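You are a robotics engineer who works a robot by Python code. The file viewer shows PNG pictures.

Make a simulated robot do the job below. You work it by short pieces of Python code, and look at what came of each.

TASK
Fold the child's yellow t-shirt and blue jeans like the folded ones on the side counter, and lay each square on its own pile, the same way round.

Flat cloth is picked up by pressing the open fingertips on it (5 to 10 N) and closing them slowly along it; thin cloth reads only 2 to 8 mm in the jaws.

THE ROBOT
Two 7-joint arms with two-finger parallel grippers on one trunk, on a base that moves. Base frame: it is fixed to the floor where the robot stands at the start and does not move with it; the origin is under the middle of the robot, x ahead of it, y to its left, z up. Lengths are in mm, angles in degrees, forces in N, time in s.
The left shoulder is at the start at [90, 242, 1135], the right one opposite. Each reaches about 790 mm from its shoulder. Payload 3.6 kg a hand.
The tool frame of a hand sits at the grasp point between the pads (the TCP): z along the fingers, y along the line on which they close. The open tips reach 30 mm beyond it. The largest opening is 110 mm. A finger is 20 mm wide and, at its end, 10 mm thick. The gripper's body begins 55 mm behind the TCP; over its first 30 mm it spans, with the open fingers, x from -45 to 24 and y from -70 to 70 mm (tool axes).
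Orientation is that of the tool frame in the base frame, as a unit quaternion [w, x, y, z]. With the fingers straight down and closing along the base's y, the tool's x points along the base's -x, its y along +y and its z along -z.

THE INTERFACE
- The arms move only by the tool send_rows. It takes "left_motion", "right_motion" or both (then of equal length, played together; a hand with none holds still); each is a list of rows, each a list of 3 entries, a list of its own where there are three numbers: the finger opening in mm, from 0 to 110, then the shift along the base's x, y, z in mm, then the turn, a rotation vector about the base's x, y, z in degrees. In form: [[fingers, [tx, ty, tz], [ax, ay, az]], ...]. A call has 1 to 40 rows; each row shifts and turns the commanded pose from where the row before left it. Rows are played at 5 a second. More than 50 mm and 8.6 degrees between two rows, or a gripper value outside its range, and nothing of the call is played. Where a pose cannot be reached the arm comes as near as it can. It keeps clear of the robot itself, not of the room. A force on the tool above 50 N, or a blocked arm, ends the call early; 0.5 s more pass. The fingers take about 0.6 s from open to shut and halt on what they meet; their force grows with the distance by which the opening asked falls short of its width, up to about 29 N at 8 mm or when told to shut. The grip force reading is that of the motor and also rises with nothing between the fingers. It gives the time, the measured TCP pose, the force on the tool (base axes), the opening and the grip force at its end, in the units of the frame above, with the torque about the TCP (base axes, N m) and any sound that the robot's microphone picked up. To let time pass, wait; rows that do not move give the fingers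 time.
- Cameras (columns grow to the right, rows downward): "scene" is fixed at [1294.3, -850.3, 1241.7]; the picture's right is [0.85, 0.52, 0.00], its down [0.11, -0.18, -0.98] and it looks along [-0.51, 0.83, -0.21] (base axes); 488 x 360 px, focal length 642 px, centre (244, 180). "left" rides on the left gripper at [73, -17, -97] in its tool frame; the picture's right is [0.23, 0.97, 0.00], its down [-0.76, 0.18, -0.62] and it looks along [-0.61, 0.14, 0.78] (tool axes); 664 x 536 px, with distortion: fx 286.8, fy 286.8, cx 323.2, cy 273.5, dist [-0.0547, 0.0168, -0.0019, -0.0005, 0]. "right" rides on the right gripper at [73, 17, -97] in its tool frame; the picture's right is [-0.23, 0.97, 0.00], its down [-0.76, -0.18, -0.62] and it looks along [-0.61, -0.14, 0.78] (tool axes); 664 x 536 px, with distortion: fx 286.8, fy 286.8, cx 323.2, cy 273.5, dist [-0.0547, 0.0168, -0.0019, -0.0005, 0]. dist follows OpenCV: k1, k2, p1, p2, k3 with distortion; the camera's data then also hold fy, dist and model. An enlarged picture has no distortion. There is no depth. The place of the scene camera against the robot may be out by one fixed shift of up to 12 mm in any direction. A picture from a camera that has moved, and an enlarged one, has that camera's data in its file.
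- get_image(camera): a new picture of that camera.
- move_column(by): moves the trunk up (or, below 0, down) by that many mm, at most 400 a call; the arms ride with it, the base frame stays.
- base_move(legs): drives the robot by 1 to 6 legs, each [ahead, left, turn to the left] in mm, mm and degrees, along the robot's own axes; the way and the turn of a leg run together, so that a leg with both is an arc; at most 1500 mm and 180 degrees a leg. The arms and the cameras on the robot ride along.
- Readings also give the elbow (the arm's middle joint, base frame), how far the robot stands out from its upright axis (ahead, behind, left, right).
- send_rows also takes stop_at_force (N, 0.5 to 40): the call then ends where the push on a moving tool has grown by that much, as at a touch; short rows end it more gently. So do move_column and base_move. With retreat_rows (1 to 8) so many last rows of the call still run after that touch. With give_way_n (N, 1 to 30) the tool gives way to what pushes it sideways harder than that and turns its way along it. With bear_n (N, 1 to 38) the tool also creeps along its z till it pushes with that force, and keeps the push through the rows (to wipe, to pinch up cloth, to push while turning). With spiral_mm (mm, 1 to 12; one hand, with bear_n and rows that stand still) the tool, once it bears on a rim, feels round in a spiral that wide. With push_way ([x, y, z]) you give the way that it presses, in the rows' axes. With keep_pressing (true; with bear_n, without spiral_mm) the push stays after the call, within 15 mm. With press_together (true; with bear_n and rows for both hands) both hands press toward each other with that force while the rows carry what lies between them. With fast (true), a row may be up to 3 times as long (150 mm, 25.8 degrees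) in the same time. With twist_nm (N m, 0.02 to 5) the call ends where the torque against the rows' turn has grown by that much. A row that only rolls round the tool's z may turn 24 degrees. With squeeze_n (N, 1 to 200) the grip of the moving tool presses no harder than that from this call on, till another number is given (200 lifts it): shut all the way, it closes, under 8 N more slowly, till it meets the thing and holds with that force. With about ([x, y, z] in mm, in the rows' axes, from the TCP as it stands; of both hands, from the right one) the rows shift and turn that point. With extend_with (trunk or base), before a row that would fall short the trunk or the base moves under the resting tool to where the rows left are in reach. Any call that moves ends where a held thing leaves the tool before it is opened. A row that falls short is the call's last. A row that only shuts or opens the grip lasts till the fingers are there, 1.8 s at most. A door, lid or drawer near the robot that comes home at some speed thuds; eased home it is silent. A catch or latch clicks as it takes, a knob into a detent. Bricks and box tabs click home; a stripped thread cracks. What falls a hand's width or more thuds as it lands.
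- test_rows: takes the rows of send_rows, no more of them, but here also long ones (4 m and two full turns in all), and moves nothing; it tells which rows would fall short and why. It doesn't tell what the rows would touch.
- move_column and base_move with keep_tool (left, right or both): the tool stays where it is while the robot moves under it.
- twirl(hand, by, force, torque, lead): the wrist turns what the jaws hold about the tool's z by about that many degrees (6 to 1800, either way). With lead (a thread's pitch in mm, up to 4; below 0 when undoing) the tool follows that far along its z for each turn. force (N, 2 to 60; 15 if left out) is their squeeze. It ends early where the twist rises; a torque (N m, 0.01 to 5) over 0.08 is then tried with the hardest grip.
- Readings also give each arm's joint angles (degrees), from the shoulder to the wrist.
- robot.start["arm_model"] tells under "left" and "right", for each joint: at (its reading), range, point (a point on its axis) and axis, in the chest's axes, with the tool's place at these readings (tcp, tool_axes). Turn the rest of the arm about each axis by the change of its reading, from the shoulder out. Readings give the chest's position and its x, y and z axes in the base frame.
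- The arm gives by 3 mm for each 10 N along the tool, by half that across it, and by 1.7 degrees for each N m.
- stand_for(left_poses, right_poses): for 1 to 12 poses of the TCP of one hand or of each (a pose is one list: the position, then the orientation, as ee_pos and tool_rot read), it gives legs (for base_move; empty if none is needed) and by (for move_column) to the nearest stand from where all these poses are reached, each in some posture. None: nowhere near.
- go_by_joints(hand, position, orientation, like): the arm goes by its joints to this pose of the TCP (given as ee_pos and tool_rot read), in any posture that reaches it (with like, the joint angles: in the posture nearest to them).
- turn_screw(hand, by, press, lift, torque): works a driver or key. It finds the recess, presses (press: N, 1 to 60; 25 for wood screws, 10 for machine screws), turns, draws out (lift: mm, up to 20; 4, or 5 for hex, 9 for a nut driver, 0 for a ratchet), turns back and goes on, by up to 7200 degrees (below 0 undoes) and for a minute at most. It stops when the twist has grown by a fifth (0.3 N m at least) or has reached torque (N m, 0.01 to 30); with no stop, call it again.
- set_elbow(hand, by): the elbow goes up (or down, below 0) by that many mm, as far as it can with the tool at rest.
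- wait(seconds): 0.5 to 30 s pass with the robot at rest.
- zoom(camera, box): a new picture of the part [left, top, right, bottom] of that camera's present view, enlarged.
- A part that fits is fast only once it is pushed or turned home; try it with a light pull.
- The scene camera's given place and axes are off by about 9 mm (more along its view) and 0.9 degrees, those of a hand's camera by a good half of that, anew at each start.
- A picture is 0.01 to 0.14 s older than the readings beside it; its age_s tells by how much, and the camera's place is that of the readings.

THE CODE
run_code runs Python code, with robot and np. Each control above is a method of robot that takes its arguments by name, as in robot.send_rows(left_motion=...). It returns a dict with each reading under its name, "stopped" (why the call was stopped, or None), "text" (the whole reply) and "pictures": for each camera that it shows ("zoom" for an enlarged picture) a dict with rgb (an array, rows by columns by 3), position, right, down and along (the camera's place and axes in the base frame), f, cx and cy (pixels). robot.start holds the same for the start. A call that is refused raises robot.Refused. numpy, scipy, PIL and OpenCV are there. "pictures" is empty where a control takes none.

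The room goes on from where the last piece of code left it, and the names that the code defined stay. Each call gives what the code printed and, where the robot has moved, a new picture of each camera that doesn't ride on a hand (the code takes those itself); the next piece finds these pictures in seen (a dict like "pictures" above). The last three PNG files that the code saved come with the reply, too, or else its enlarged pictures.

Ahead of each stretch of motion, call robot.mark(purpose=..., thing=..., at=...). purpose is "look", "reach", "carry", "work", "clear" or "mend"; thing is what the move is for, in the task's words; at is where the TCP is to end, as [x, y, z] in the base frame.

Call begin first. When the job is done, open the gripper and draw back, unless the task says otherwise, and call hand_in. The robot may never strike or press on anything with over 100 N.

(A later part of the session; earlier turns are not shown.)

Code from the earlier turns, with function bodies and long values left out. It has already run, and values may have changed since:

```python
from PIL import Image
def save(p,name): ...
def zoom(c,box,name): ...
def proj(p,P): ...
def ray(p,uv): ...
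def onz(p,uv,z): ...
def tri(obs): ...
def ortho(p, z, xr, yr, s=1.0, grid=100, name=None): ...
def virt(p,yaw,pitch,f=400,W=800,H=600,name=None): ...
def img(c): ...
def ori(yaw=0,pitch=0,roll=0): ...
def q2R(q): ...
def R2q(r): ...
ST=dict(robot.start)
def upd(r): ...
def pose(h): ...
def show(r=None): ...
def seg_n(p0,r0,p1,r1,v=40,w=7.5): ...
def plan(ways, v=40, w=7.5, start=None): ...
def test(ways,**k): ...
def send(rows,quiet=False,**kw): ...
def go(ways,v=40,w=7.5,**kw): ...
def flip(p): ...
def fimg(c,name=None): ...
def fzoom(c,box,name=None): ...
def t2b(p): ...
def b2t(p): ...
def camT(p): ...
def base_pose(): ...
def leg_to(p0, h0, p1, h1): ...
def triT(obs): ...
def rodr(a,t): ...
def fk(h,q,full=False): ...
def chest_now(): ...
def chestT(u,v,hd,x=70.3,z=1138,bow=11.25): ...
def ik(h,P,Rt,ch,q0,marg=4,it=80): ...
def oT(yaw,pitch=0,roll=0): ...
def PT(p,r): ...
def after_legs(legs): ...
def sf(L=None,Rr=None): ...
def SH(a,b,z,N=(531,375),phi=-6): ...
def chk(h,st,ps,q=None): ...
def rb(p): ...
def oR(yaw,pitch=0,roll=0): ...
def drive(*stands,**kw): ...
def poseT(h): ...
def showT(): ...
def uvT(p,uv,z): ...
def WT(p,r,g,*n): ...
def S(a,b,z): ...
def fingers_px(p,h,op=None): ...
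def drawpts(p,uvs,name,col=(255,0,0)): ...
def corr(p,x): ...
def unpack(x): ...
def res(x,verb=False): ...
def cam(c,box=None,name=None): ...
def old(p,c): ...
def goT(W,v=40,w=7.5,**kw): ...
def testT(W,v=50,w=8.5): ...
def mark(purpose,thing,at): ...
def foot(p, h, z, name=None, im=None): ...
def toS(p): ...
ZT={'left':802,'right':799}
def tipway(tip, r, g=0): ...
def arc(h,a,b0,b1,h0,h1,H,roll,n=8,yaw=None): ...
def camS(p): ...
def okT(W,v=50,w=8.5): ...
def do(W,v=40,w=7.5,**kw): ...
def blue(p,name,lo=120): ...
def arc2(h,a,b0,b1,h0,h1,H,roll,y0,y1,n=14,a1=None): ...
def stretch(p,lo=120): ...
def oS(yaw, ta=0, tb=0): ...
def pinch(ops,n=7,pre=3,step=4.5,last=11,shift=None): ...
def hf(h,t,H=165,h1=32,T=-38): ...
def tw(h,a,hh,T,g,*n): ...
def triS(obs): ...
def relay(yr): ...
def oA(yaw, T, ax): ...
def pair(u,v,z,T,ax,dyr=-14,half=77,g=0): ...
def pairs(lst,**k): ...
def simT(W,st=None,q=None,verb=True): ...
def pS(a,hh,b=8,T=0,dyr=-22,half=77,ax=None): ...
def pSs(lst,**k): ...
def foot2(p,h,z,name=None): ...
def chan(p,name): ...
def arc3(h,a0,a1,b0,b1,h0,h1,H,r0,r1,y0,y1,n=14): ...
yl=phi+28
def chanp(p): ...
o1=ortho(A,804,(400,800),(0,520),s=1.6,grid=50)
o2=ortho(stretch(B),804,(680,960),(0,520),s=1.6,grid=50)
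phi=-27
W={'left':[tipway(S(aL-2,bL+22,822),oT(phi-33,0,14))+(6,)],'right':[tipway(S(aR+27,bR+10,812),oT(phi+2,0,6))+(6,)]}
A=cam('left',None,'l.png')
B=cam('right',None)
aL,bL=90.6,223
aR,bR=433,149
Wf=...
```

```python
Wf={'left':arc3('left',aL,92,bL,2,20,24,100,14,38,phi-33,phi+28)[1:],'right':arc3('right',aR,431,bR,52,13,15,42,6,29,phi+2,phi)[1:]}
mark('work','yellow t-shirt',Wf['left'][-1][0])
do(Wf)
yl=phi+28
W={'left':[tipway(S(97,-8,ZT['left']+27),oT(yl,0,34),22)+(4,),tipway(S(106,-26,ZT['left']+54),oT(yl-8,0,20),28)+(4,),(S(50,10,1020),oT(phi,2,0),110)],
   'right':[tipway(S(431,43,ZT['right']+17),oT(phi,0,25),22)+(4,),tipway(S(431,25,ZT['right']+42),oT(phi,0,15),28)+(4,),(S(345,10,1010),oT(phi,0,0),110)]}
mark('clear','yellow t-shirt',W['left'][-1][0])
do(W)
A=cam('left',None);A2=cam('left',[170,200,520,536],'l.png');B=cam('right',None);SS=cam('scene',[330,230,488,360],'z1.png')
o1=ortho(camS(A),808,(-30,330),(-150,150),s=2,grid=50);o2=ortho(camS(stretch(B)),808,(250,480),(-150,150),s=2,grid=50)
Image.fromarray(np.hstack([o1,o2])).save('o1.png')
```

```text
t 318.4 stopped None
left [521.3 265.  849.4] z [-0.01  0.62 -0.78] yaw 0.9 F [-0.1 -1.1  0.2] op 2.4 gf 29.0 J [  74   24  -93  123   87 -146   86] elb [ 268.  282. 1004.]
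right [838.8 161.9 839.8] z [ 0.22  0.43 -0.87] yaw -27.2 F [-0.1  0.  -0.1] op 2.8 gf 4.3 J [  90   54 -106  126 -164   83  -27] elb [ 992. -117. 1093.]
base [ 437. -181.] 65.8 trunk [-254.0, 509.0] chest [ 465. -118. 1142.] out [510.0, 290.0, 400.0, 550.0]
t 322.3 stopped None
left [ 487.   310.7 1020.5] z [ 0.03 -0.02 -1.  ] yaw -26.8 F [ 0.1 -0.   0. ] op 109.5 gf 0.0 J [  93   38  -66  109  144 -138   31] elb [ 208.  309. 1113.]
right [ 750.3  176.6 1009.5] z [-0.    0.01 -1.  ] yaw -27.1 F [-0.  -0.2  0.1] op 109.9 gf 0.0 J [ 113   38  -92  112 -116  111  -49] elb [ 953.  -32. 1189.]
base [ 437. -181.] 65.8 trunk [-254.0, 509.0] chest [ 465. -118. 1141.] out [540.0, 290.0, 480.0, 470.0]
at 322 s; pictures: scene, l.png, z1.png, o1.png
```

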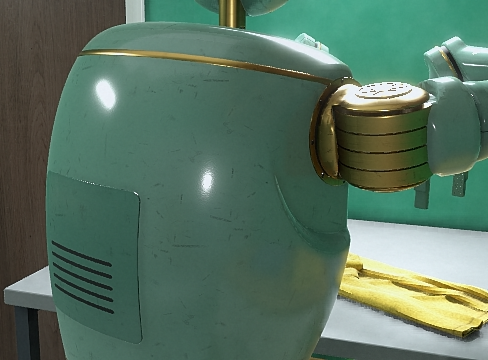

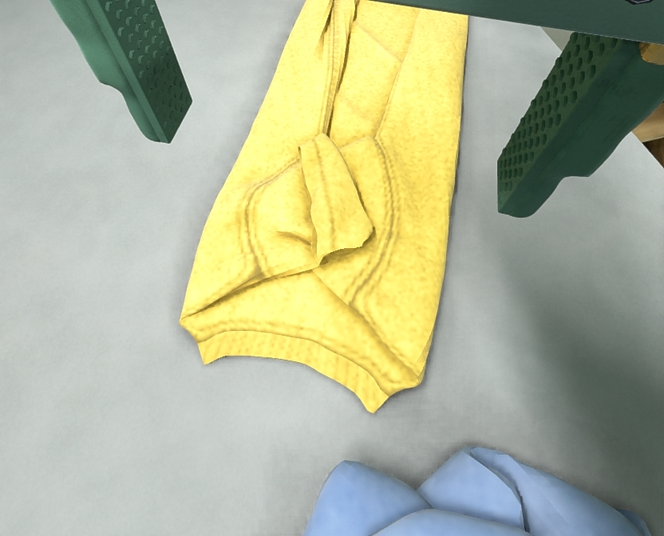

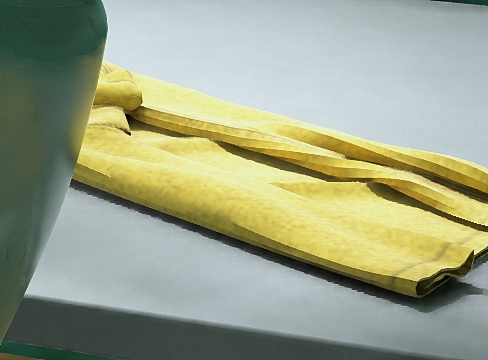

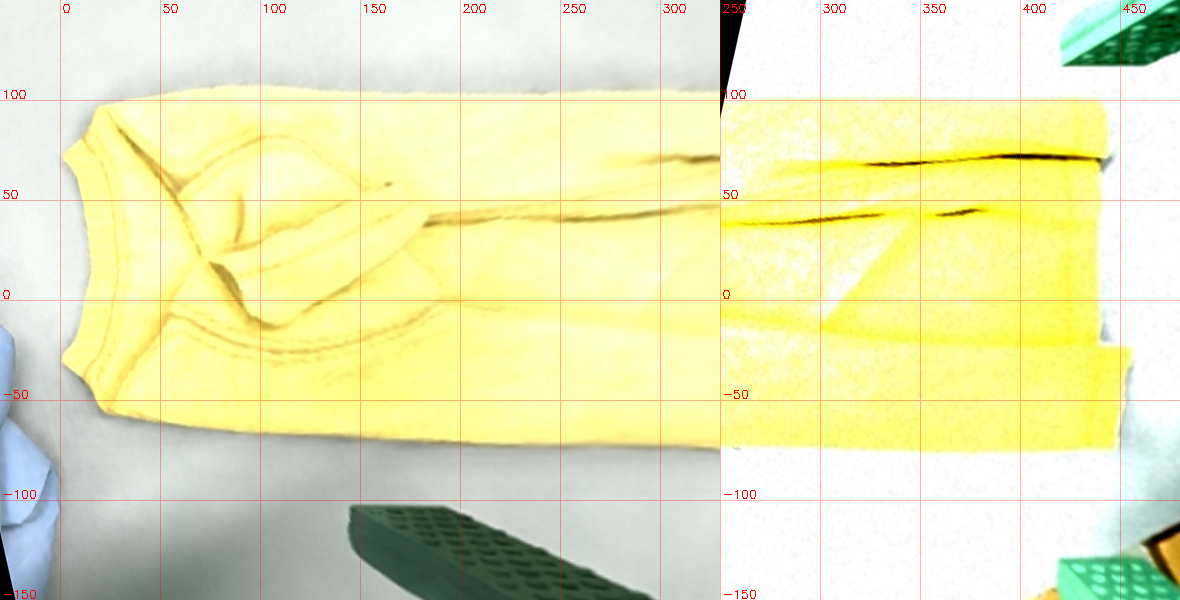

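```python
def hemway(h,t,T0=0,T1=18,a0=412,a1=88,H=135,h1=30):
    b0,b1,tb_=(95,98,0) if h=='left' else (-69,-60,3)
    th=np.pi*t;s=(1-np.cos(th))/2
    return tipway(S(a0+(a1-a0)*s,b0+(b1-b0)*s,ZT[h]+h1*t+(H-h1/2)*np.sin(th)),oS(phi-90,T0+(T1-T0)*t,tb_))
Wh={h:[hemway(h,t) for t in (0,.25,.5,.75,1)] for h in('left','right')}
for st in [(455,-160,60),(450,-165,57),(465,-165,62),(440,-170,58)]:
    print(st);simT(Wh,st=st,q={'left':np.array([90,0,-80,60,120,-110,-50]),'right':np.array([92,44,-73,120,-117,102,38])})
```

```text
(455, -160, 60)
left [848. 222. 832.] err 20.1 [  83.  -19.  -82.   43.   99. -101.  -82.] elb [ 542.  216. 1075.]
left [804. 245. 924.] err 0.0 [  91.   -8.  -77.   62.  113. -114.  -71.] elb [ 503.  263. 1085.]
left [700. 299. 967.] err 0.2 [  92.   16.  -73.   88.  122. -117.  -68.] elb [ 392.  331. 1091.]
left [597. 353. 939.] err 0.0 [  82.   36.  -66.  101.  120. -113.  -80.] elb [ 277.  342. 1057.]
left [553. 376. 861.] err 0.3 [  66.   43.  -59.  100.  110. -103.  -96.] elb [ 226.  317. 1007.]
right [773.  74. 829.] err 0.2 [  82.   45.  -95.  132. -148.  103.   53.] elb [ 997. -109. 1054.]
right [729.  98. 921.] err 0.0 [  95.   32.  -89.  132. -138.  119.   56.] elb [ 970.  -34. 1104.]
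right [627. 154. 964.] err 0.1 [ 102.    6.  -87.  113. -135.  127.   58.] elb [ 870.   65. 1138.]
right [524. 210. 935.] err 0.1 [ 101.  -18.  -93.   85. -135.  126.   55.] elb [ 746.  108. 1133.]
right [480. 233. 857.] err 41.7 [  84.  -19.  -92.   80. -154.  126.   51.] elb [ 731.   93. 1036.]
(450, -165, 57)
left [848. 222. 832.] err 5.3 [ 87. -19. -90.  39. 108. -98. -85.] elb [ 555.  204. 1065.]
left [804. 245. 924.] err 0.2 [  96.   -3.  -85.   65.  118. -106.  -73.] elb [ 502.  276. 1107.]
left [700. 299. 967.] err 0.2 [  98.   21.  -82.   90.  123. -107.  -71.] elb [ 388.  341. 1121.]
left [597. 353. 939.] err 0.0 [  89.   42.  -76.  102.  121. -103.  -84.] elb [ 270.  351. 1090.]
left [553. 376. 861.] err 0.3 [  75.   50.  -72.  102.  111.  -91. -100.] elb [ 219.  332. 1045.]
right [773.  74. 829.] err 0.1 [  83.   41.  -95.  128. -146.  102.   51.] elb [ 987. -121. 1054.]
right [729.  98. 921.] err 0.0 [  96.   29.  -90.  127. -138.  118.   53.] elb [ 962.  -50. 1107.]
right [627. 154. 964.] err 0.1 [ 102.    3.  -88.  109. -134.  126.   55.] elb [ 863.   47. 1142.]
right [524. 210. 935.] err 7.5 [  98.  -19.  -90.   83. -141.  129.   49.] elb [ 748.   88. 1119.]
right [480. 233. 857.] err 55.5 [  79.  -19.  -88.   80. -160.  130.   47.] elb [ 743.   79. 1059.]
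(465, -165, 62)
left [848. 222. 832.] err 23.7 [  83.  -19.  -82.   44.   99. -102.  -83.] elb [ 538.  213. 1074.]
left [804. 245. 924.] err 0.0 [  90.   -9.  -77.   61.  113. -114.  -73.] elb [ 503.  255. 1084.]
left [700. 299. 967.] err 0.2 [  91.   15.  -73.   87.  122. -118.  -69.] elb [ 392.  321. 1089.]
left [597. 353. 939.] err 0.0 [  82.   35.  -65.   99.  120. -114.  -81.] elb [ 279.  330. 1055.]
left [553. 376. 861.] err 0.3 [  66.   41.  -58.   98.  110. -104.  -98.] elb [ 230.  305. 1003.]
right [773.  74. 829.] err 0.0 [  82.   46.  -95.  133. -148.  103.   56.] elb [1005.  -98. 1053.]
right [729.  98. 921.] err 0.0 [  95.   32.  -89.  132. -139.  120.   58.] elb [ 976.  -21. 1103.]
right [627. 154. 964.] err 0.1 [ 101.    6.  -87.  113. -135.  128.   60.] elb [ 872.   74. 1137.]
right [524. 210. 935.] err 0.1 [ 101.  -18.  -93.   84. -135.  127.   56.] elb [ 748.  112. 1132.]
right [480. 233. 857.] err 40.8 [  85.  -19.  -93.   79. -151.  125.   53.] elb [ 732.   98. 1036.]
(440, -170, 58)
left [848. 222. 832.] err 20.5 [ 84. -19. -83.  39. 100. -99. -85.] elb [ 540.  203. 1076.]
left [804. 245. 924.] err 0.1 [  92.   -8.  -78.   58.  113. -113.  -74.] elb [ 502.  253. 1089.]
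left [700. 299. 967.] err 0.3 [  92.   17.  -74.   85.  122. -116.  -70.] elb [ 391.  325. 1095.]
left [597. 353. 939.] err 0.0 [  83.   37.  -67.   98.  120. -112.  -81.] elb [ 276.  339. 1062.]
left [553. 376. 861.] err 0.3 [  68.   44.  -60.   98.  110. -101.  -97.] elb [ 225.  317. 1013.]
right [773.  74. 829.] err 0.1 [  83.   44.  -94.  127. -145.  101.   49.] elb [ 981. -128. 1056.]
right [729.  98. 921.] err 0.0 [  96.   31.  -89.  127. -138.  118.   51.] elb [ 957.  -57. 1108.]
right [627. 154. 964.] err 0.1 [ 102.    6.  -88.  110. -134.  126.   54.] elb [ 861.   42. 1142.]
right [524. 210. 935.] err 0.1 [ 102.  -19.  -93.   82. -135.  125.   51.] elb [ 737.   88. 1135.]
right [480. 233. 857.] err 44.6 [  85.  -19.  -92.   79. -152.  123.   49.] elb [ 725.   74. 1037.]
at 322 s; pictures: none, as the robot has not moved
```

```python
showT()
q0={'left':np.array([90,0,-80,60,120,-110,-50]),'right':np.array([92,44,-73,120,-117,102,38])}
print('first');q=simT({h:[hemway(h,t) for t in (0,.3,.57)] for h in q0},st=(442,-176,50),q=q0)
for st in [(432,-176,72),(425,-176,75)]:
    print(st);simT({h:[hemway(h,t) for t in (.57,.8,1)]+[hemway(h,1,a1=20,h1=22)] for h in q0},st=st,q=q)
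```

```text
t 322.3 stopped None
left [ 487.   310.7 1020.5] z [ 0.03 -0.02 -1.  ] yaw -26.8 F [ 0.1 -0.   0. ] op 109.5 gf 0.0 J [  93   38  -66  109  144 -138   31] elb [ 208.  309. 1113.]
right [ 750.3  176.6 1009.5] z [-0.    0.01 -1.  ] yaw -27.1 F [-0.  -0.2  0.1] op 109.9 gf 0.0 J [ 113   38  -92  112 -116  111  -49] elb [ 953.  -32. 1189.]
base [ 437. -181.] 65.8 trunk [-254.0, 509.0] chest [ 465. -118. 1141.] out [540.0, 290.0, 480.0, 470.0]
first
left [848. 222. 832.] err 0.0 [  84.   -9.  -82.   48.  103. -105.  -78.] elb [ 560.  223. 1049.]
left [786. 254. 938.] err 0.0 [  92.   11.  -77.   78.  117. -114.  -65.] elb [ 487.  305. 1089.]
left [668. 315. 966.] err 0.1 [  90.   37.  -71.  100.  123. -114.  -68.] elb [ 357.  355. 1091.]
right [773.  74. 829.] err 0.1 [  85.   32.  -95.  118. -143.  101.   44.] elb [ 964. -145. 1055.]
right [712. 107. 935.] err 0.0 [  99.   16.  -90.  116. -135.  118.   47.] elb [ 926.  -63. 1123.]
right [595. 171. 963.] err 0.1 [ 105.  -12.  -90.   92. -133.  124.   48.] elb [ 807.   25. 1152.]
(432, -176, 72)
left [668. 315. 966.] err 0.1 [  92.   -2.  -72.   66.  118. -116.  -85.] elb [ 362.  265. 1096.]
left [582. 360. 926.] err 0.0 [  84.   14.  -68.   77.  116. -113.  -94.] elb [ 273.  283. 1054.]
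left [553. 376. 861.] err 0.2 [  74.   19.  -64.   77.  108. -106. -105.] elb [ 245.  270. 1009.]
left [492. 406. 853.] err 0.1 [  73.   26.  -61.   77.  110. -107. -112.] elb [ 203.  269. 1007.]
right [595. 171. 963.] err 0.2 [ 102.   16.  -88.  116. -134.  129.   63.] elb [ 841.  108. 1139.]
right [509. 218. 923.] err 0.0 [ 100.   -4.  -93.   92. -136.  127.   60.] elb [ 738.  143. 1123.]
right [480. 233. 857.] err 0.2 [  93.  -13. -100.   78. -138.  123.   58.] elb [ 688.  144. 1087.]
right [420. 264. 849.] err 26.9 [  82.  -19.  -87.   66. -160.  131.   47.] elb [ 652.  137. 1065.]
(425, -176, 75)
left [668. 315. 966.] err 0.0 [  93.   -9.  -71.   57.  117. -116.  -90.] elb [ 367.  245. 1100.]
left [582. 360. 926.] err 0.0 [  85.    8.  -68.   71.  115. -113.  -96.] elb [ 278.  270. 1057.]
left [553. 376. 861.] err 0.2 [  76.   12.  -65.   70.  107. -106. -108.] elb [ 250.  259. 1013.]
left [492. 406. 853.] err 0.1 [  74.   20.  -62.   71.  109. -107. -114.] elb [ 209.  260. 1010.]
right [595. 171. 963.] err 0.0 [ 102.   21.  -87.  120. -134.  129.   64.] elb [ 843.  116. 1137.]
right [509. 218. 923.] err 0.0 [  99.    1.  -93.   97. -136.  127.   62.] elb [ 742.  155. 1121.]
right [480. 233. 857.] err 0.2 [  93.   -7.  -99.   83. -139.  123.   60.] elb [ 693.  157. 1086.]
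right [420. 264. 849.] err 6.9 [  84.  -19.  -90.   64. -157.  132.   46.] elb [ 628.  145. 1051.]
at 322 s; pictures: none, as the robot has not moved
```

```python
mark('reach','yellow t-shirt',S(412,95,834))
drive((442,-176,50))
W={'left':[tipway(S(412,95,845),oS(phi-90,0,0),42)],'right':[tipway(S(415,-69,842),oS(phi-90,0,3),42)]}
do(W)
A=cam('left',[150,200,510,480]);foot(A,'left',806,'l.png');B=cam('right',[150,200,510,480]);foot(stretch(B,80),'right',806,'r.png')
o1=ortho(camS(A),806,(340,480),(20,140),s=3,grid=20);o2=ortho(camS(stretch(B,80)),806,(340,480),(-110,10),s=3,grid=20)
Image.fromarray(np.hstack([o1,o2])).save('o1.png')
```

```text
t 323.7 stopped None
left [ 624.5  283.3 1020.7] z [ 0.03 -0.03 -1.  ] yaw -42.7 F [-0.  -0.1  0.4] op 109.5 gf 0.0 J [  93   38  -66  109  144 -138   31] elb [ 356.  357. 1113.]
right [ 841.2   81.5 1009.9] z [-0.    0.01 -1.  ] yaw -43.1 F [-0.1  0.1  0. ] op 109.9 gf 0.1 J [ 113   38  -92  112 -116  111  -49] elb [ 980. -174. 1190.]
base [ 443. -180.] 50.0 trunk [-254.0, 509.0] chest [ 487. -123. 1141.] out [540.0, 310.0, 480.0, 470.0]
t 326.2 stopped None
left [848.4 220.7 874. ] z [-0. -0. -1.] yaw -117.3 F [ 0.  -0.3  0.3] op 41.6 gf 0.1 J [  77  -12  -57   52   92 -127  -71] elb [ 562.  207. 1028.]
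right [775.7  72.9 872.1] z [ 0.02  0.04 -1.  ] yaw -117.2 F [ 0.2 -0.  -0.1] op 41.6 gf 0.0 J [  87   32  -90  121 -142  109   40] elb [ 967. -149. 1069.]
base [ 443. -180.] 50.0 trunk [-254.0, 509.0] chest [ 487. -123. 1141.] out [660.0, 310.0, 300.0, 440.0]
at 326 s; pictures: scene, l.png, r.png, o1.png
```

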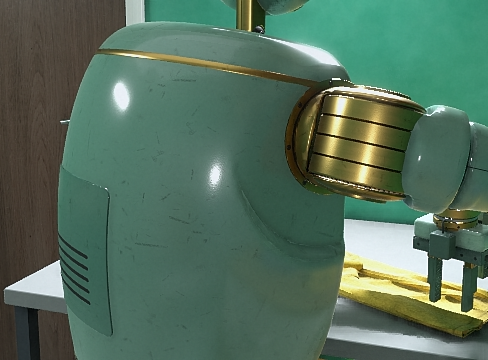

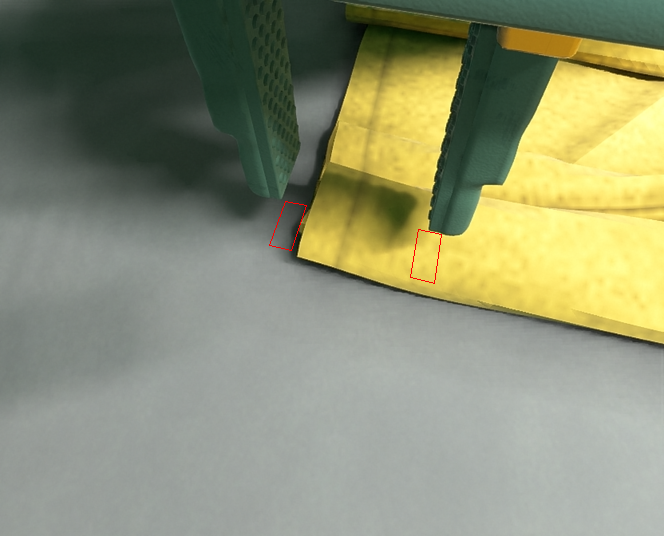

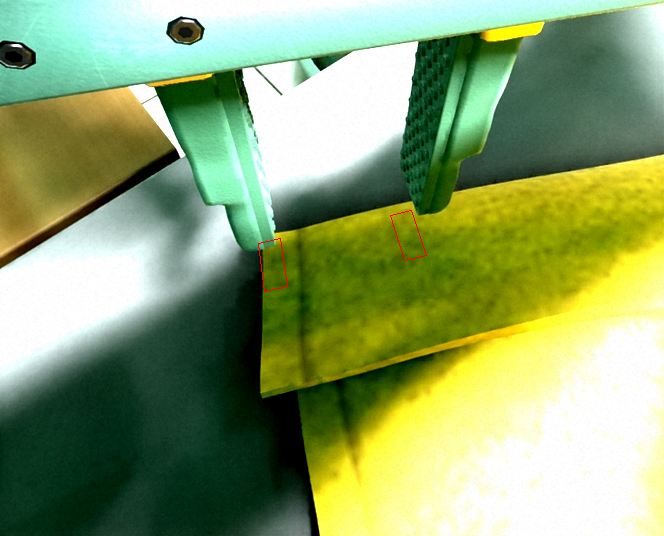

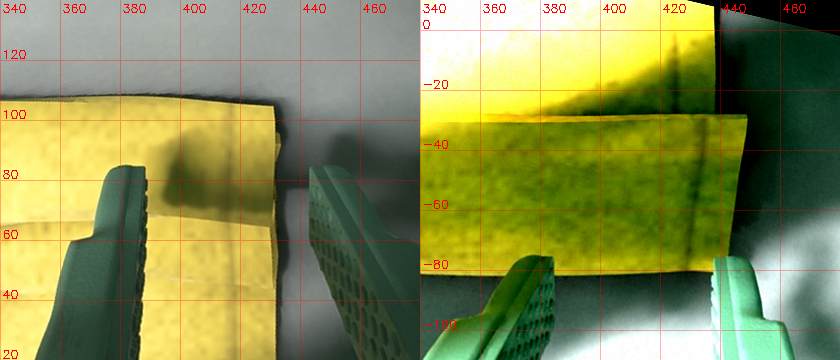

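```python
do({'left':[tipway(S(399,99,808),oS(phi-90,0,0),42)],'right':[tipway(S(409,-74,805),oS(phi-90,0,2),42)]},v=20)
mark('work','yellow t-shirt',S(399,99,833))
pinch({'left':42,'right':42},n=9)
A=cam('left',[200,200,480,430],'l.png');B=cam('right',[190,200,470,430],'r.png')
assert ST['left_opening']>2 and ST['right_opening']>2
def hemway(h,t,T1=22,a1=92,H=135,h1=32):
    a0,b0,b1,tb_=(399,99,102,0) if h=='left' else (409,-74,-62,3)
    th=np.pi*t;s=(1-np.cos(th))/2
    return tipway(S(a0+(a1-a0)*s,b0+(b1-b0)*s,ZT[h]+h1*t+(H-h1/2)*np.sin(th)),oS(phi-90,T1*t,tb_))
W={h:[hemway(h,t) for t in np.linspace(0,0.57,13)[1:]] for h in('left','right')}
mark('work','yellow t-shirt',W['left'][-1][0])
do(W)
A=cam('left',None,'l2.png');SS=cam('scene',[330,200,488,360],'z1.png')
```

```text
t 326.9 stopped None
left [838.1 231.1 838.4] z [ 0.  0. -1.] yaw -116.8 F [ 0.3 -0.1  0.4] op 41.6 gf 0.0 J [  73   -9  -58   52   87 -121  -75] elb [ 549.  210. 1009.]
right [769.   70.8 834.5] z [ 0.02  0.03 -1.  ] yaw -116.6 F [-0.1  0.  -0.1] op 41.6 gf 0.0 J [  82   31  -92  119 -145  105   42] elb [ 961. -149. 1047.]
base [ 443. -180.] 50.0 trunk [-254.0, 509.0] chest [ 487. -123. 1141.] out [660.0, 310.0, 300.0, 440.0]
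t 330.4 [('left', 14.7, [0.3, 0.1, 2.9]), ('right', 14.7, [0.3, -0.3, 2.9])]
t 335.6 stopped None
left [840.5 230.2 834.7] z [ 0.01 -0.   -1.  ] yaw -116.9 F [-0.7 -0.5  4.3] op 2.4 gf 27.4 J [  73  -10  -58   51   86 -120  -76] elb [ 552.  208. 1009.]
right [768.8  71.3 830.4] z [ 0.02  0.04 -1.  ] yaw -116.9 F [-0.7 -0.2  4. ] op 4.5 gf 10.4 J [  82   31  -92  118 -146  104   42] elb [ 960. -149. 1044.]
base [ 443. -180.] 50.0 trunk [-254.0, 509.0] chest [ 486. -123. 1141.] out [660.0, 310.0, 300.0, 440.0]
t 338.6 stopped None
left [666.  320.9 964.5] z [ 0.19 -0.09 -0.98] yaw -117.1 F [-0.4 -0.1  0.7] op 2.4 gf 27.1 J [  72   30  -47  101  125 -138  -58] elb [ 372.  333. 1019.]
right [593.5 168.5 962. ] z [ 0.21 -0.05 -0.98] yaw -116.9 F [ 0.1 -0.1 -0.1] op 4.2 gf 9.4 J [ 104  -13  -90   91 -135  127   46] elb [ 799.   27. 1151.]
base [ 443. -180.] 50.0 trunk [-254.0, 509.0] chest [ 487. -123. 1140.] out [610.0, 310.0, 460.0, 310.0]
at 339 s; pictures: scene, r.png, l2.png, z1.png
```

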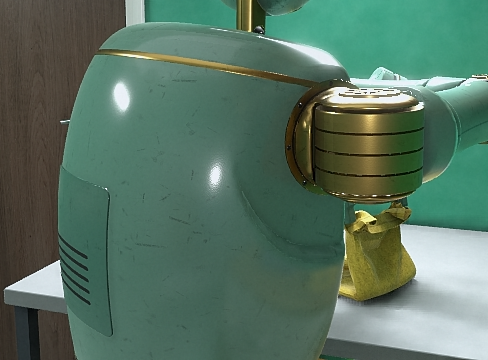

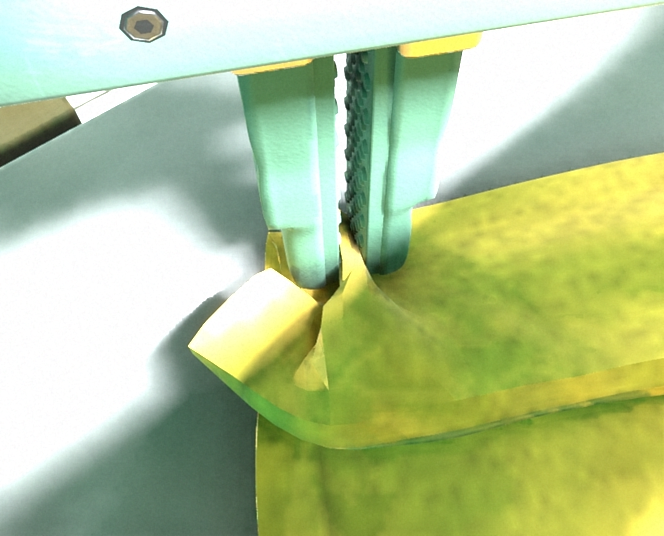

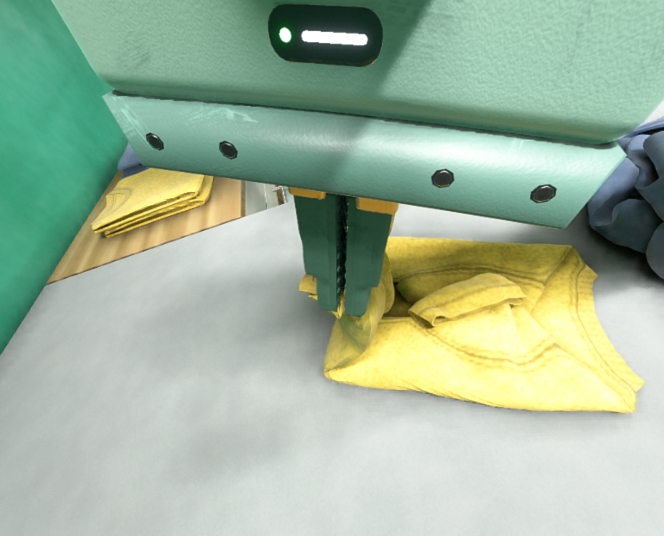

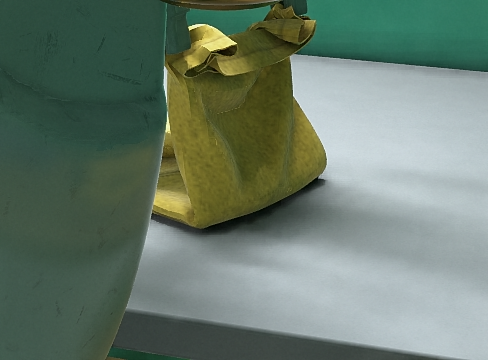

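```python
drive((427,-177,76),keep_tool='both')
def hw(h,a,hh,T,g=0,*n):
    b,tb_=(103,0) if h=='left' else (-63,3)
    return tipway(S(a,b,ZT[h]+hh),oS(phi-90,T,tb_),g)+n
W={h:[hw(h,185,112,16,0,2),hw(h,150,82,22,0,2),hw(h,128,52,28,0,2),hw(h,122,34,30,0,2)] for h in('left','right')}
mark('work','yellow t-shirt',W['left'][-1][0])
do(W)
A=cam('left',None,'l.png');B=cam('right',None,'r.png');SS=cam('scene',[310,220,450,330],'z1.png')
```

```text
t 343.3 stopped None
left [666.4 321.6 964.1] z [ 0.2  -0.09 -0.98] yaw -116.8 F [-0.3 -0.2  0.1] op 2.4 gf 27.6 J [  80  -15  -48   58  102 -133  -86] elb [ 383.  222. 1052.]
right [593.8 169.  961.6] z [ 0.22 -0.06 -0.97] yaw -116.6 F [ 0.1  0.2 -0.4] op 4.2 gf 9.5 J [ 100   21  -87  120 -136  133   63] elb [ 837.  127. 1134.]
base [ 425. -171.] 75.7 trunk [-254.0, 509.0] chest [ 444. -105. 1141.] out [640.0, 300.0, 310.0, 380.0]
t 345.5 stopped None
left [579.5 366.6 862.3] z [ 0.44 -0.22 -0.87] yaw -117.4 F [-0.4 -0.4  0.8] op 2.4 gf 27.0 J [  63    2  -40   68   98 -115 -112] elb [284. 222. 961.]
right [503.7 217.7 858.7] z [ 0.46 -0.18 -0.87] yaw -117.0 F [ 0.1  0.1 -0.1] op 4.2 gf 8.8 J [  95   -9 -105   82 -138  132   56] elb [ 681.  165. 1099.]
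base [ 425. -171.] 75.7 trunk [-254.0, 509.0] chest [ 444. -105. 1141.] out [670.0, 300.0, 310.0, 300.0]
at 346 s; pictures: scene, l.png, r.png, z1.png
```

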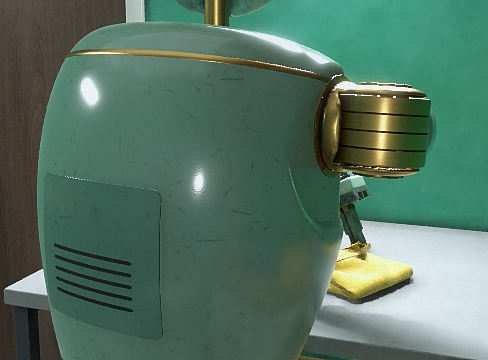

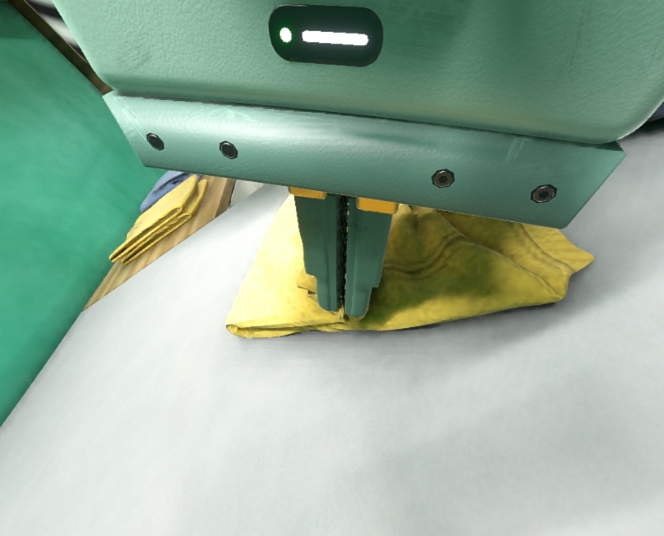

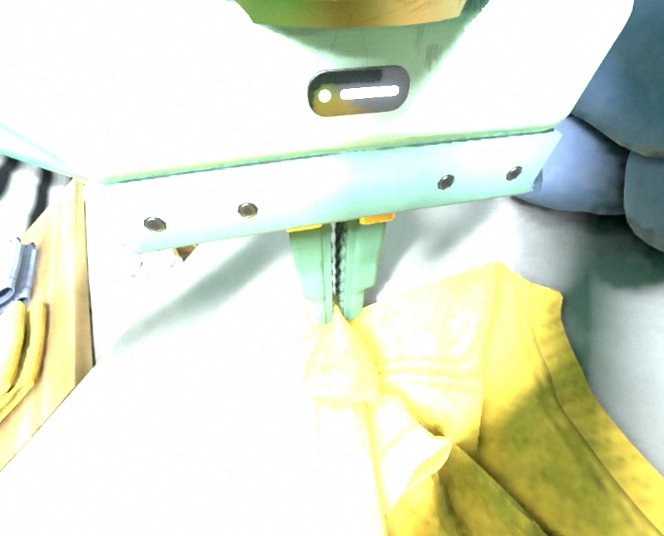

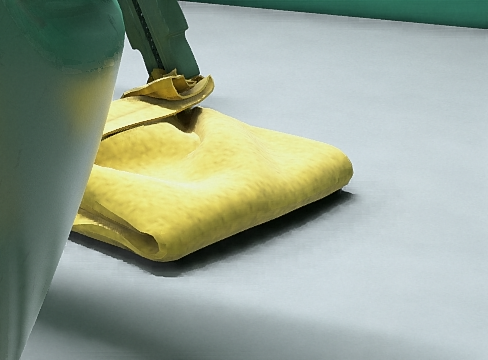

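```python
showT()
A=cam('left',name='a.png');B=cam('right',name='b.png');SS=cam('scene',name='c.png')
```

```text
t 345.5 stopped None
left [579.5 366.6 862.3] z [ 0.44 -0.22 -0.87] yaw -117.4 F [-0.4 -0.4  0.8] op 2.4 gf 27.0 J [  63    2  -40   68   98 -115 -112] elb [284. 222. 961.]
right [503.7 217.7 858.7] z [ 0.46 -0.18 -0.87] yaw -117.0 F [ 0.1  0.1 -0.1] op 4.2 gf 8.8 J [  95   -9 -105   82 -138  132   56] elb [ 681.  165. 1099.]
base [ 425. -171.] 75.7 trunk [-254.0, 509.0] chest [ 444. -105. 1141.] out [670.0, 300.0, 310.0, 300.0]
at 350 s; pictures: a.png, b.png, c.png
```

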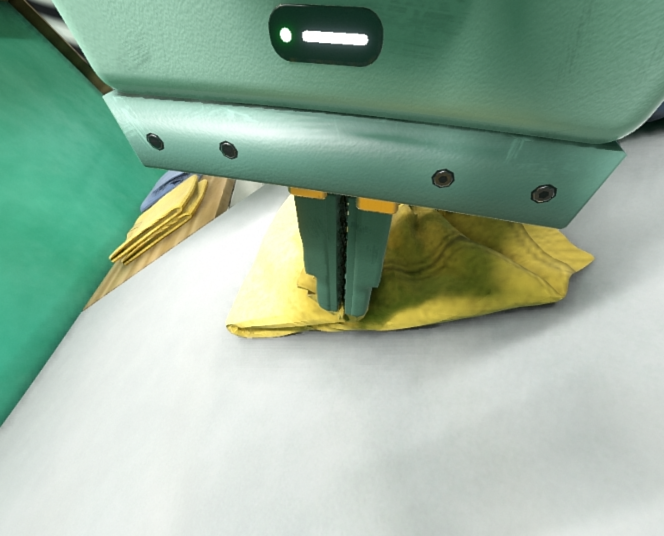

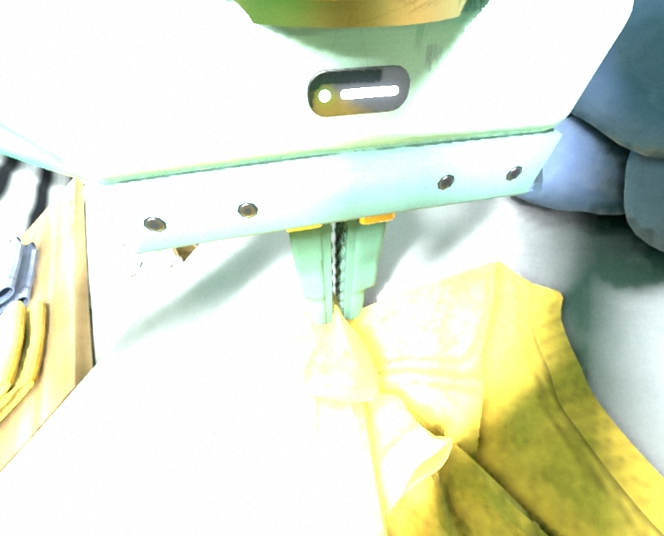

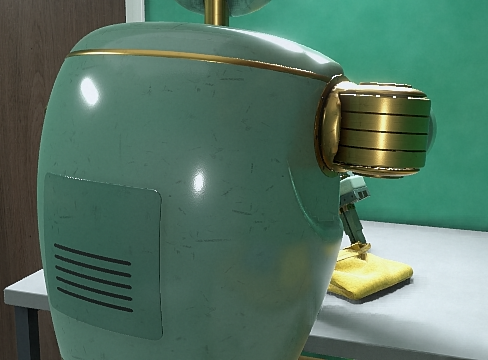

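```python
Z1=cam('scene',box=[320,215,430,315],name='c.png')
ortho(camS(A),806,(-60,330),(-150,200),s=2.5,grid=50,name='a.png')
ortho(camS(chanp(B)),806,(-60,330),(-150,200),s=2.5,grid=50,name='b.png')
```

```text
at 353 s; pictures: c.png, a.png, b.png
```

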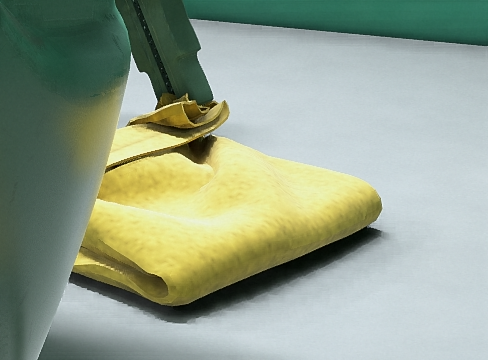

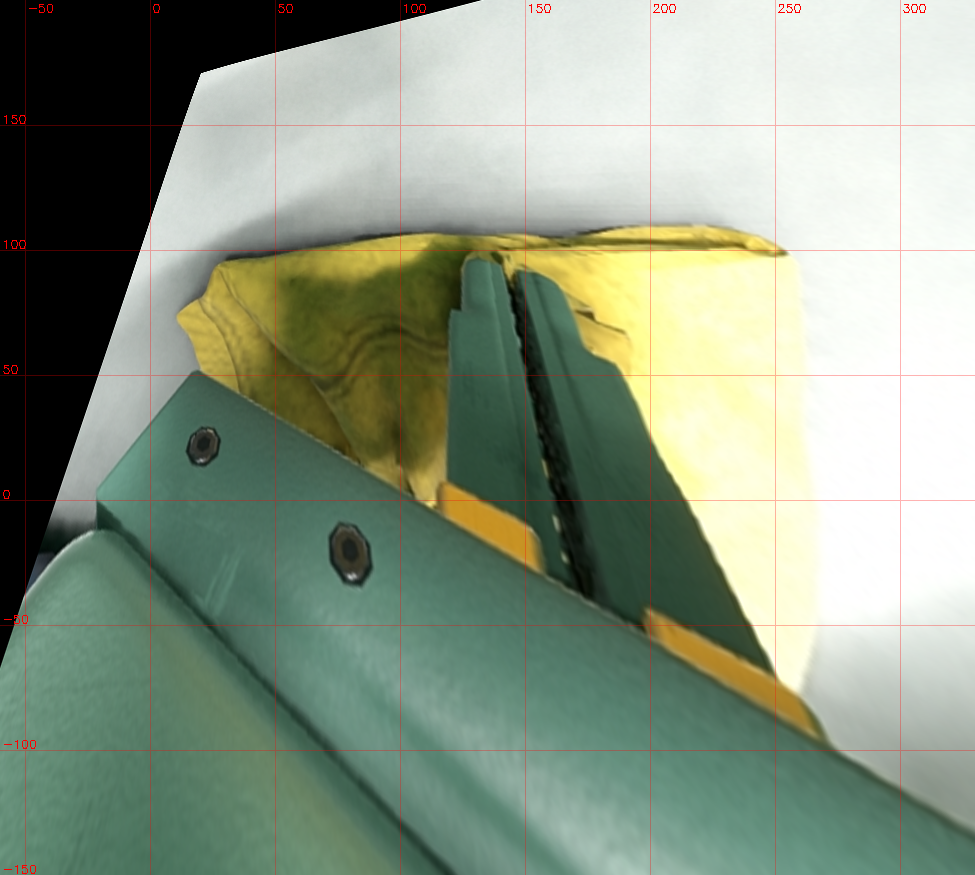

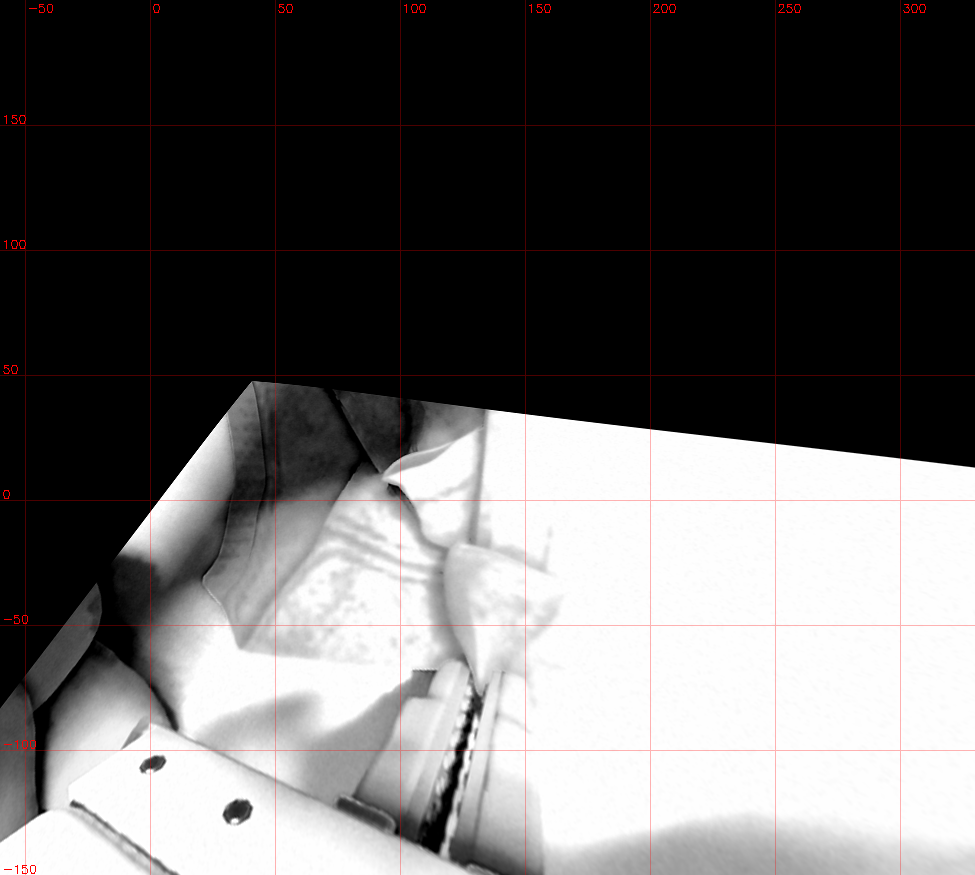

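```python
print(camS(A)['position'],camS(B)['position'])
print('apex L',triS([(A,(227,328)),(Z1,(381,207))]))
for z in (800,806,812,818):
    print(z,'apexL',toS(onz(A,np.array([227,328.]),z)),'neckL',toS(onz(A,np.array([593,259.]),z)),'shL',toS(onz(A,np.array([563,300.]),z)),'neckR',toS(onz(B,np.array([562,292.]),z)),'shR',toS(onz(B,np.array([500,263.]),z)), 'apexR(scene)',toS(onz(Z1,np.array([172,298.]),z)),'apexL(scene)',toS(onz(Z1,np.array([381,207.]),z)))
A2=cam('left',box=[200,180,620,400],name='a.png')
```

```text
[ 45.9060051  178.08841236 941.43921488] [ 64.96257297   6.33241506 959.54045177]
apex L (array([247.5, 102.6]), np.float64(808.4), [0.2, 0.2])
800 apexL [260.6  97.9] neckL [ 9.4 69.9] shL [25.9 91.6] neckR [ 18.2 -34.3] shR [ 34.2 -60.6] apexR(scene) [230.3 -60.6] apexL(scene) [235.7 122.3]
806 apexL [251.5 101.3] neckL [10.9 74.5] shL [26.7 95.2] neckR [ 20.  -32.8] shR [ 35.4 -58.1] apexR(scene) [238.8 -72.5] apexL(scene) [244.1 107.9]
812 apexL [242.4 104.7] neckL [12.5 79.1] shL [27.6 98.9] neckR [ 21.8 -31.2] shR [ 36.5 -55.5] apexR(scene) [247.2 -84.5] apexL(scene) [252.5  93.4]
818 apexL [233.3 108.1] neckL [14.  83.7] shL [ 28.4 102.6] neckR [ 23.5 -29.7] shR [ 37.7 -53. ] apexR(scene) [255.7 -96.5] apexL(scene) [260.9  79. ]
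at 357 s; pictures: a.png
```

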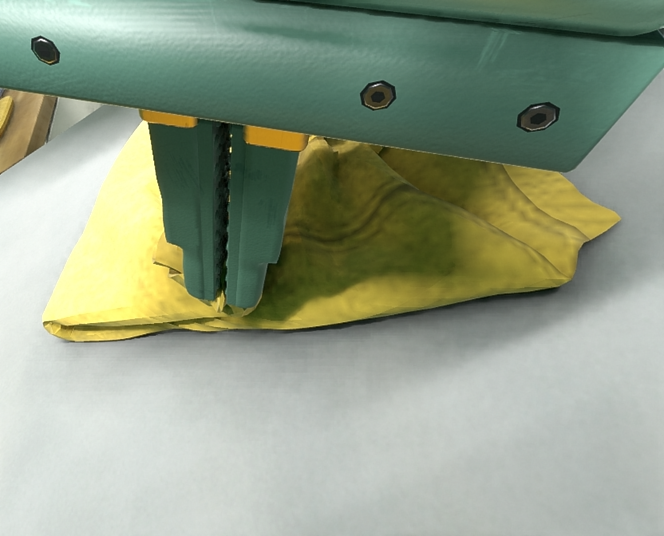

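```python
W1={'left':[hw('left',86,28,32,0,3)],'right':[hw('right',95,28,32,0,3)]}
W2={'left':[hw('left',84,24,30,22,2),hw('left',55,22,15,22,2),hw('left',22,22,0,22,2),hw('left',15,60,-8,30,2)],
    'right':[hw('right',93,24,30,22,2),hw('right',62,22,15,22,2),hw('right',28,22,0,22,2),hw('right',22,60,-8,30,2)]}
print(okT({h:W1[h]+W2[h] for h in W1}))
mark('work',"yellow t-shirt",W1['left'][0][0])
do(W1)
A=cam('left',name='a.png');B=cam('right');chan(B,'b.png');Z1=cam('scene',box=[320,215,430,315],name='c.png')
```

```text
True
t 359.9 stopped None
left [547.9 384.1 855.4] z [ 0.47 -0.24 -0.85] yaw -116.6 F [-0.2 -0.1  0.7] op 2.4 gf 27.7 J [  64    8  -43   67  104 -111 -117] elb [253. 233. 967.]
right [479.7 231.  852.6] z [ 0.5  -0.19 -0.84] yaw -117.3 F [ 0.4  0.2 -0.2] op 4.2 gf 8.7 J [  95  -17 -108   70 -136  133   51] elb [ 641.  162. 1099.]
base [ 425. -171.] 75.7 trunk [-254.0, 509.0] chest [ 444. -105. 1141.] out [680.0, 300.0, 340.0, 310.0]
at 360 s; pictures: scene, a.png, b.png, c.png
```

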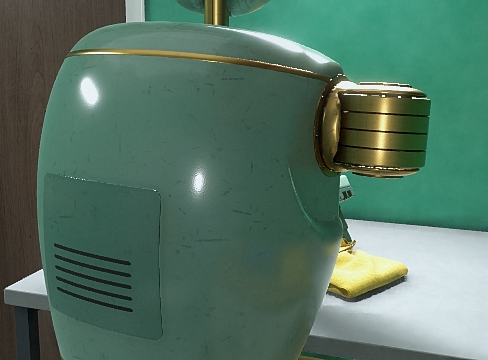

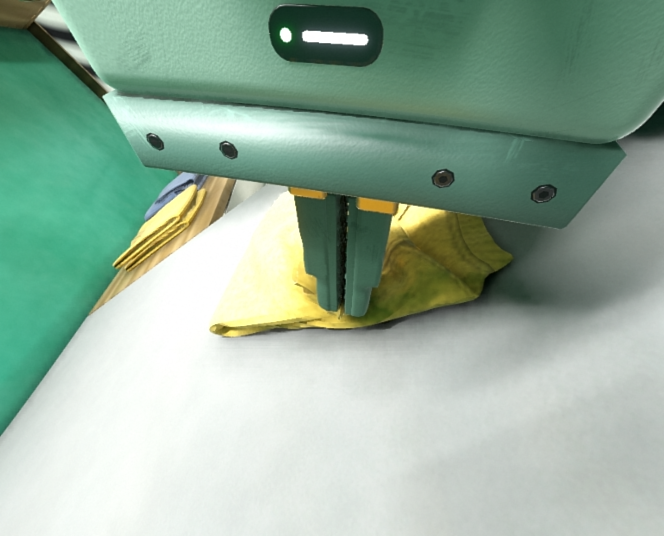

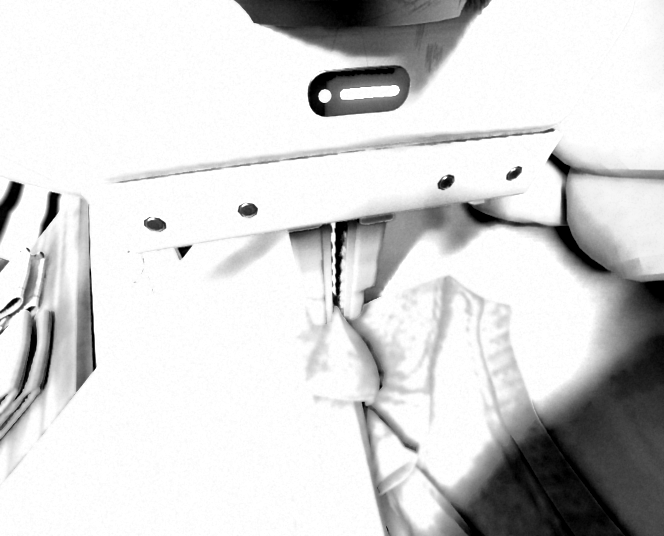

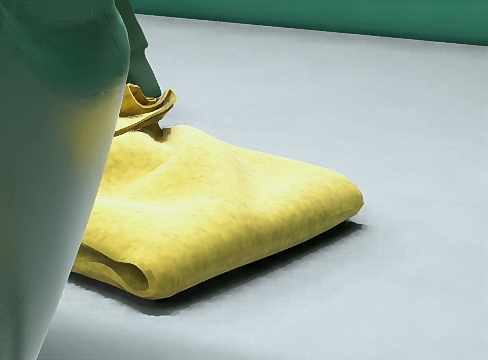

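```python
print('apex L',triS([(A,(211,329)),(Z1,(363,202))]))
z=806
print('neckL',toS(onz(A,np.array([512,258.]),z)),'shL',toS(onz(A,np.array([478,298.]),z)),'neckR',toS(onz(B,np.array([509,307.]),z)),'shR',toS(onz(B,np.array([449,276.]),z)), 'apexR(scene)',toS(onz(Z1,np.array([153,290.]),808)))
```

```text
apex L (array([235.2, 104.3]), np.float64(807.4), [0.1, 0.1])
neckL [ 9.6 75. ] shL [26.6 96.4] neckR [ 19.  -32.2] shR [ 36.  -58.7] apexR(scene) [229.1 -74.8]
at 360 s; pictures: none, as the robot has not moved
```

```python
mark('clear',"yellow t-shirt",W2['left'][-1][0])
do(W2)
A=cam('left',name='a.png');B=cam('right');chan(B,'b.png');Z1=cam('scene',box=[320,215,430,315],name='c.png')
```

```text
t 362.7 stopped None
left [501.9 406.9 891.7] z [-0.12  0.07 -0.99] yaw -117.1 F [ 0.2 -0.  -0.2] op 30.4 gf 0.1 J [  79    8  -64   69  106 -137  -90] elb [ 272.  262. 1033.]
right [430.2 253.1 888.1] z [-0.1   0.11 -0.99] yaw -116.8 F [0.1 0.2 0. ] op 30.1 gf 0.1 J [  85    0  -85   95 -146  108   72] elb [ 727.  153. 1054.]
base [ 425. -171.] 75.7 trunk [-254.0, 509.0] chest [ 444. -105. 1141.] out [680.0, 300.0, 330.0, 300.0]
at 363 s; pictures: scene, a.png, b.png, c.png
```

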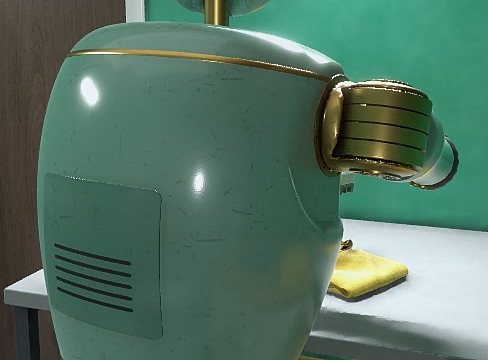

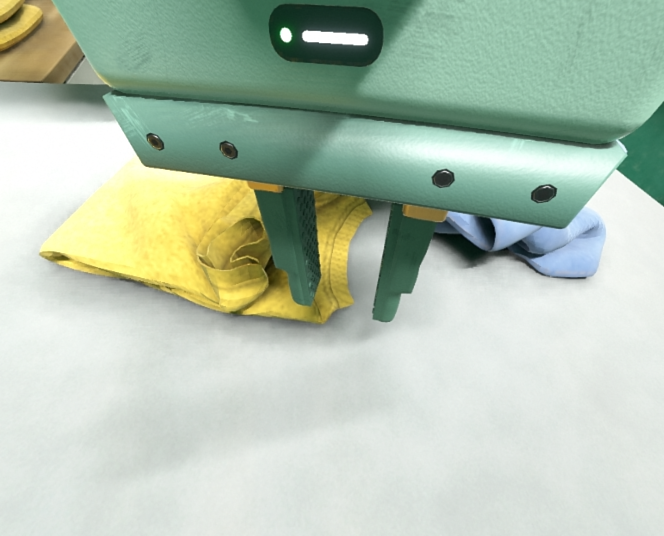

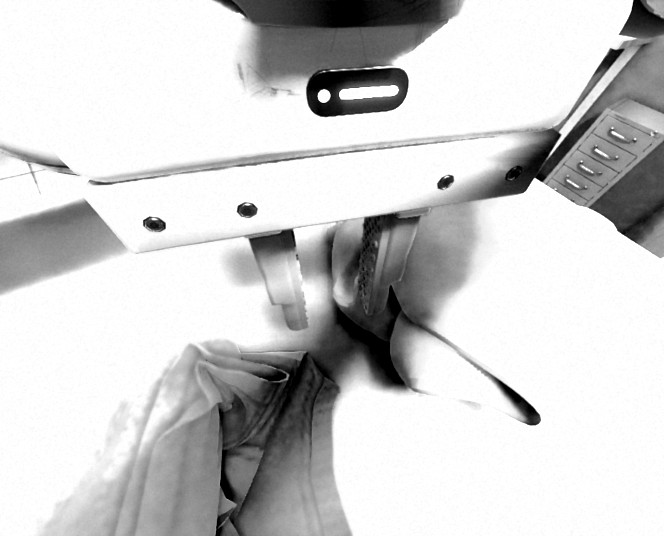

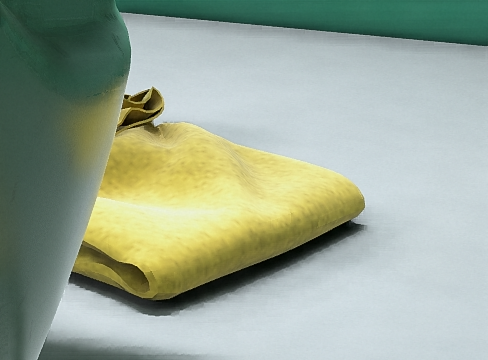

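```python
A2=cam('left',box=[150,170,390,350],name='a.png');B2=cam('right',box=[60,300,380,536],name='b.png')
ortho(camS(A),812,(-40,280),(-120,160),s=2.5,grid=50,name='c.png');
```

```text
at 363 s; pictures: a.png, b.png, c.png
```

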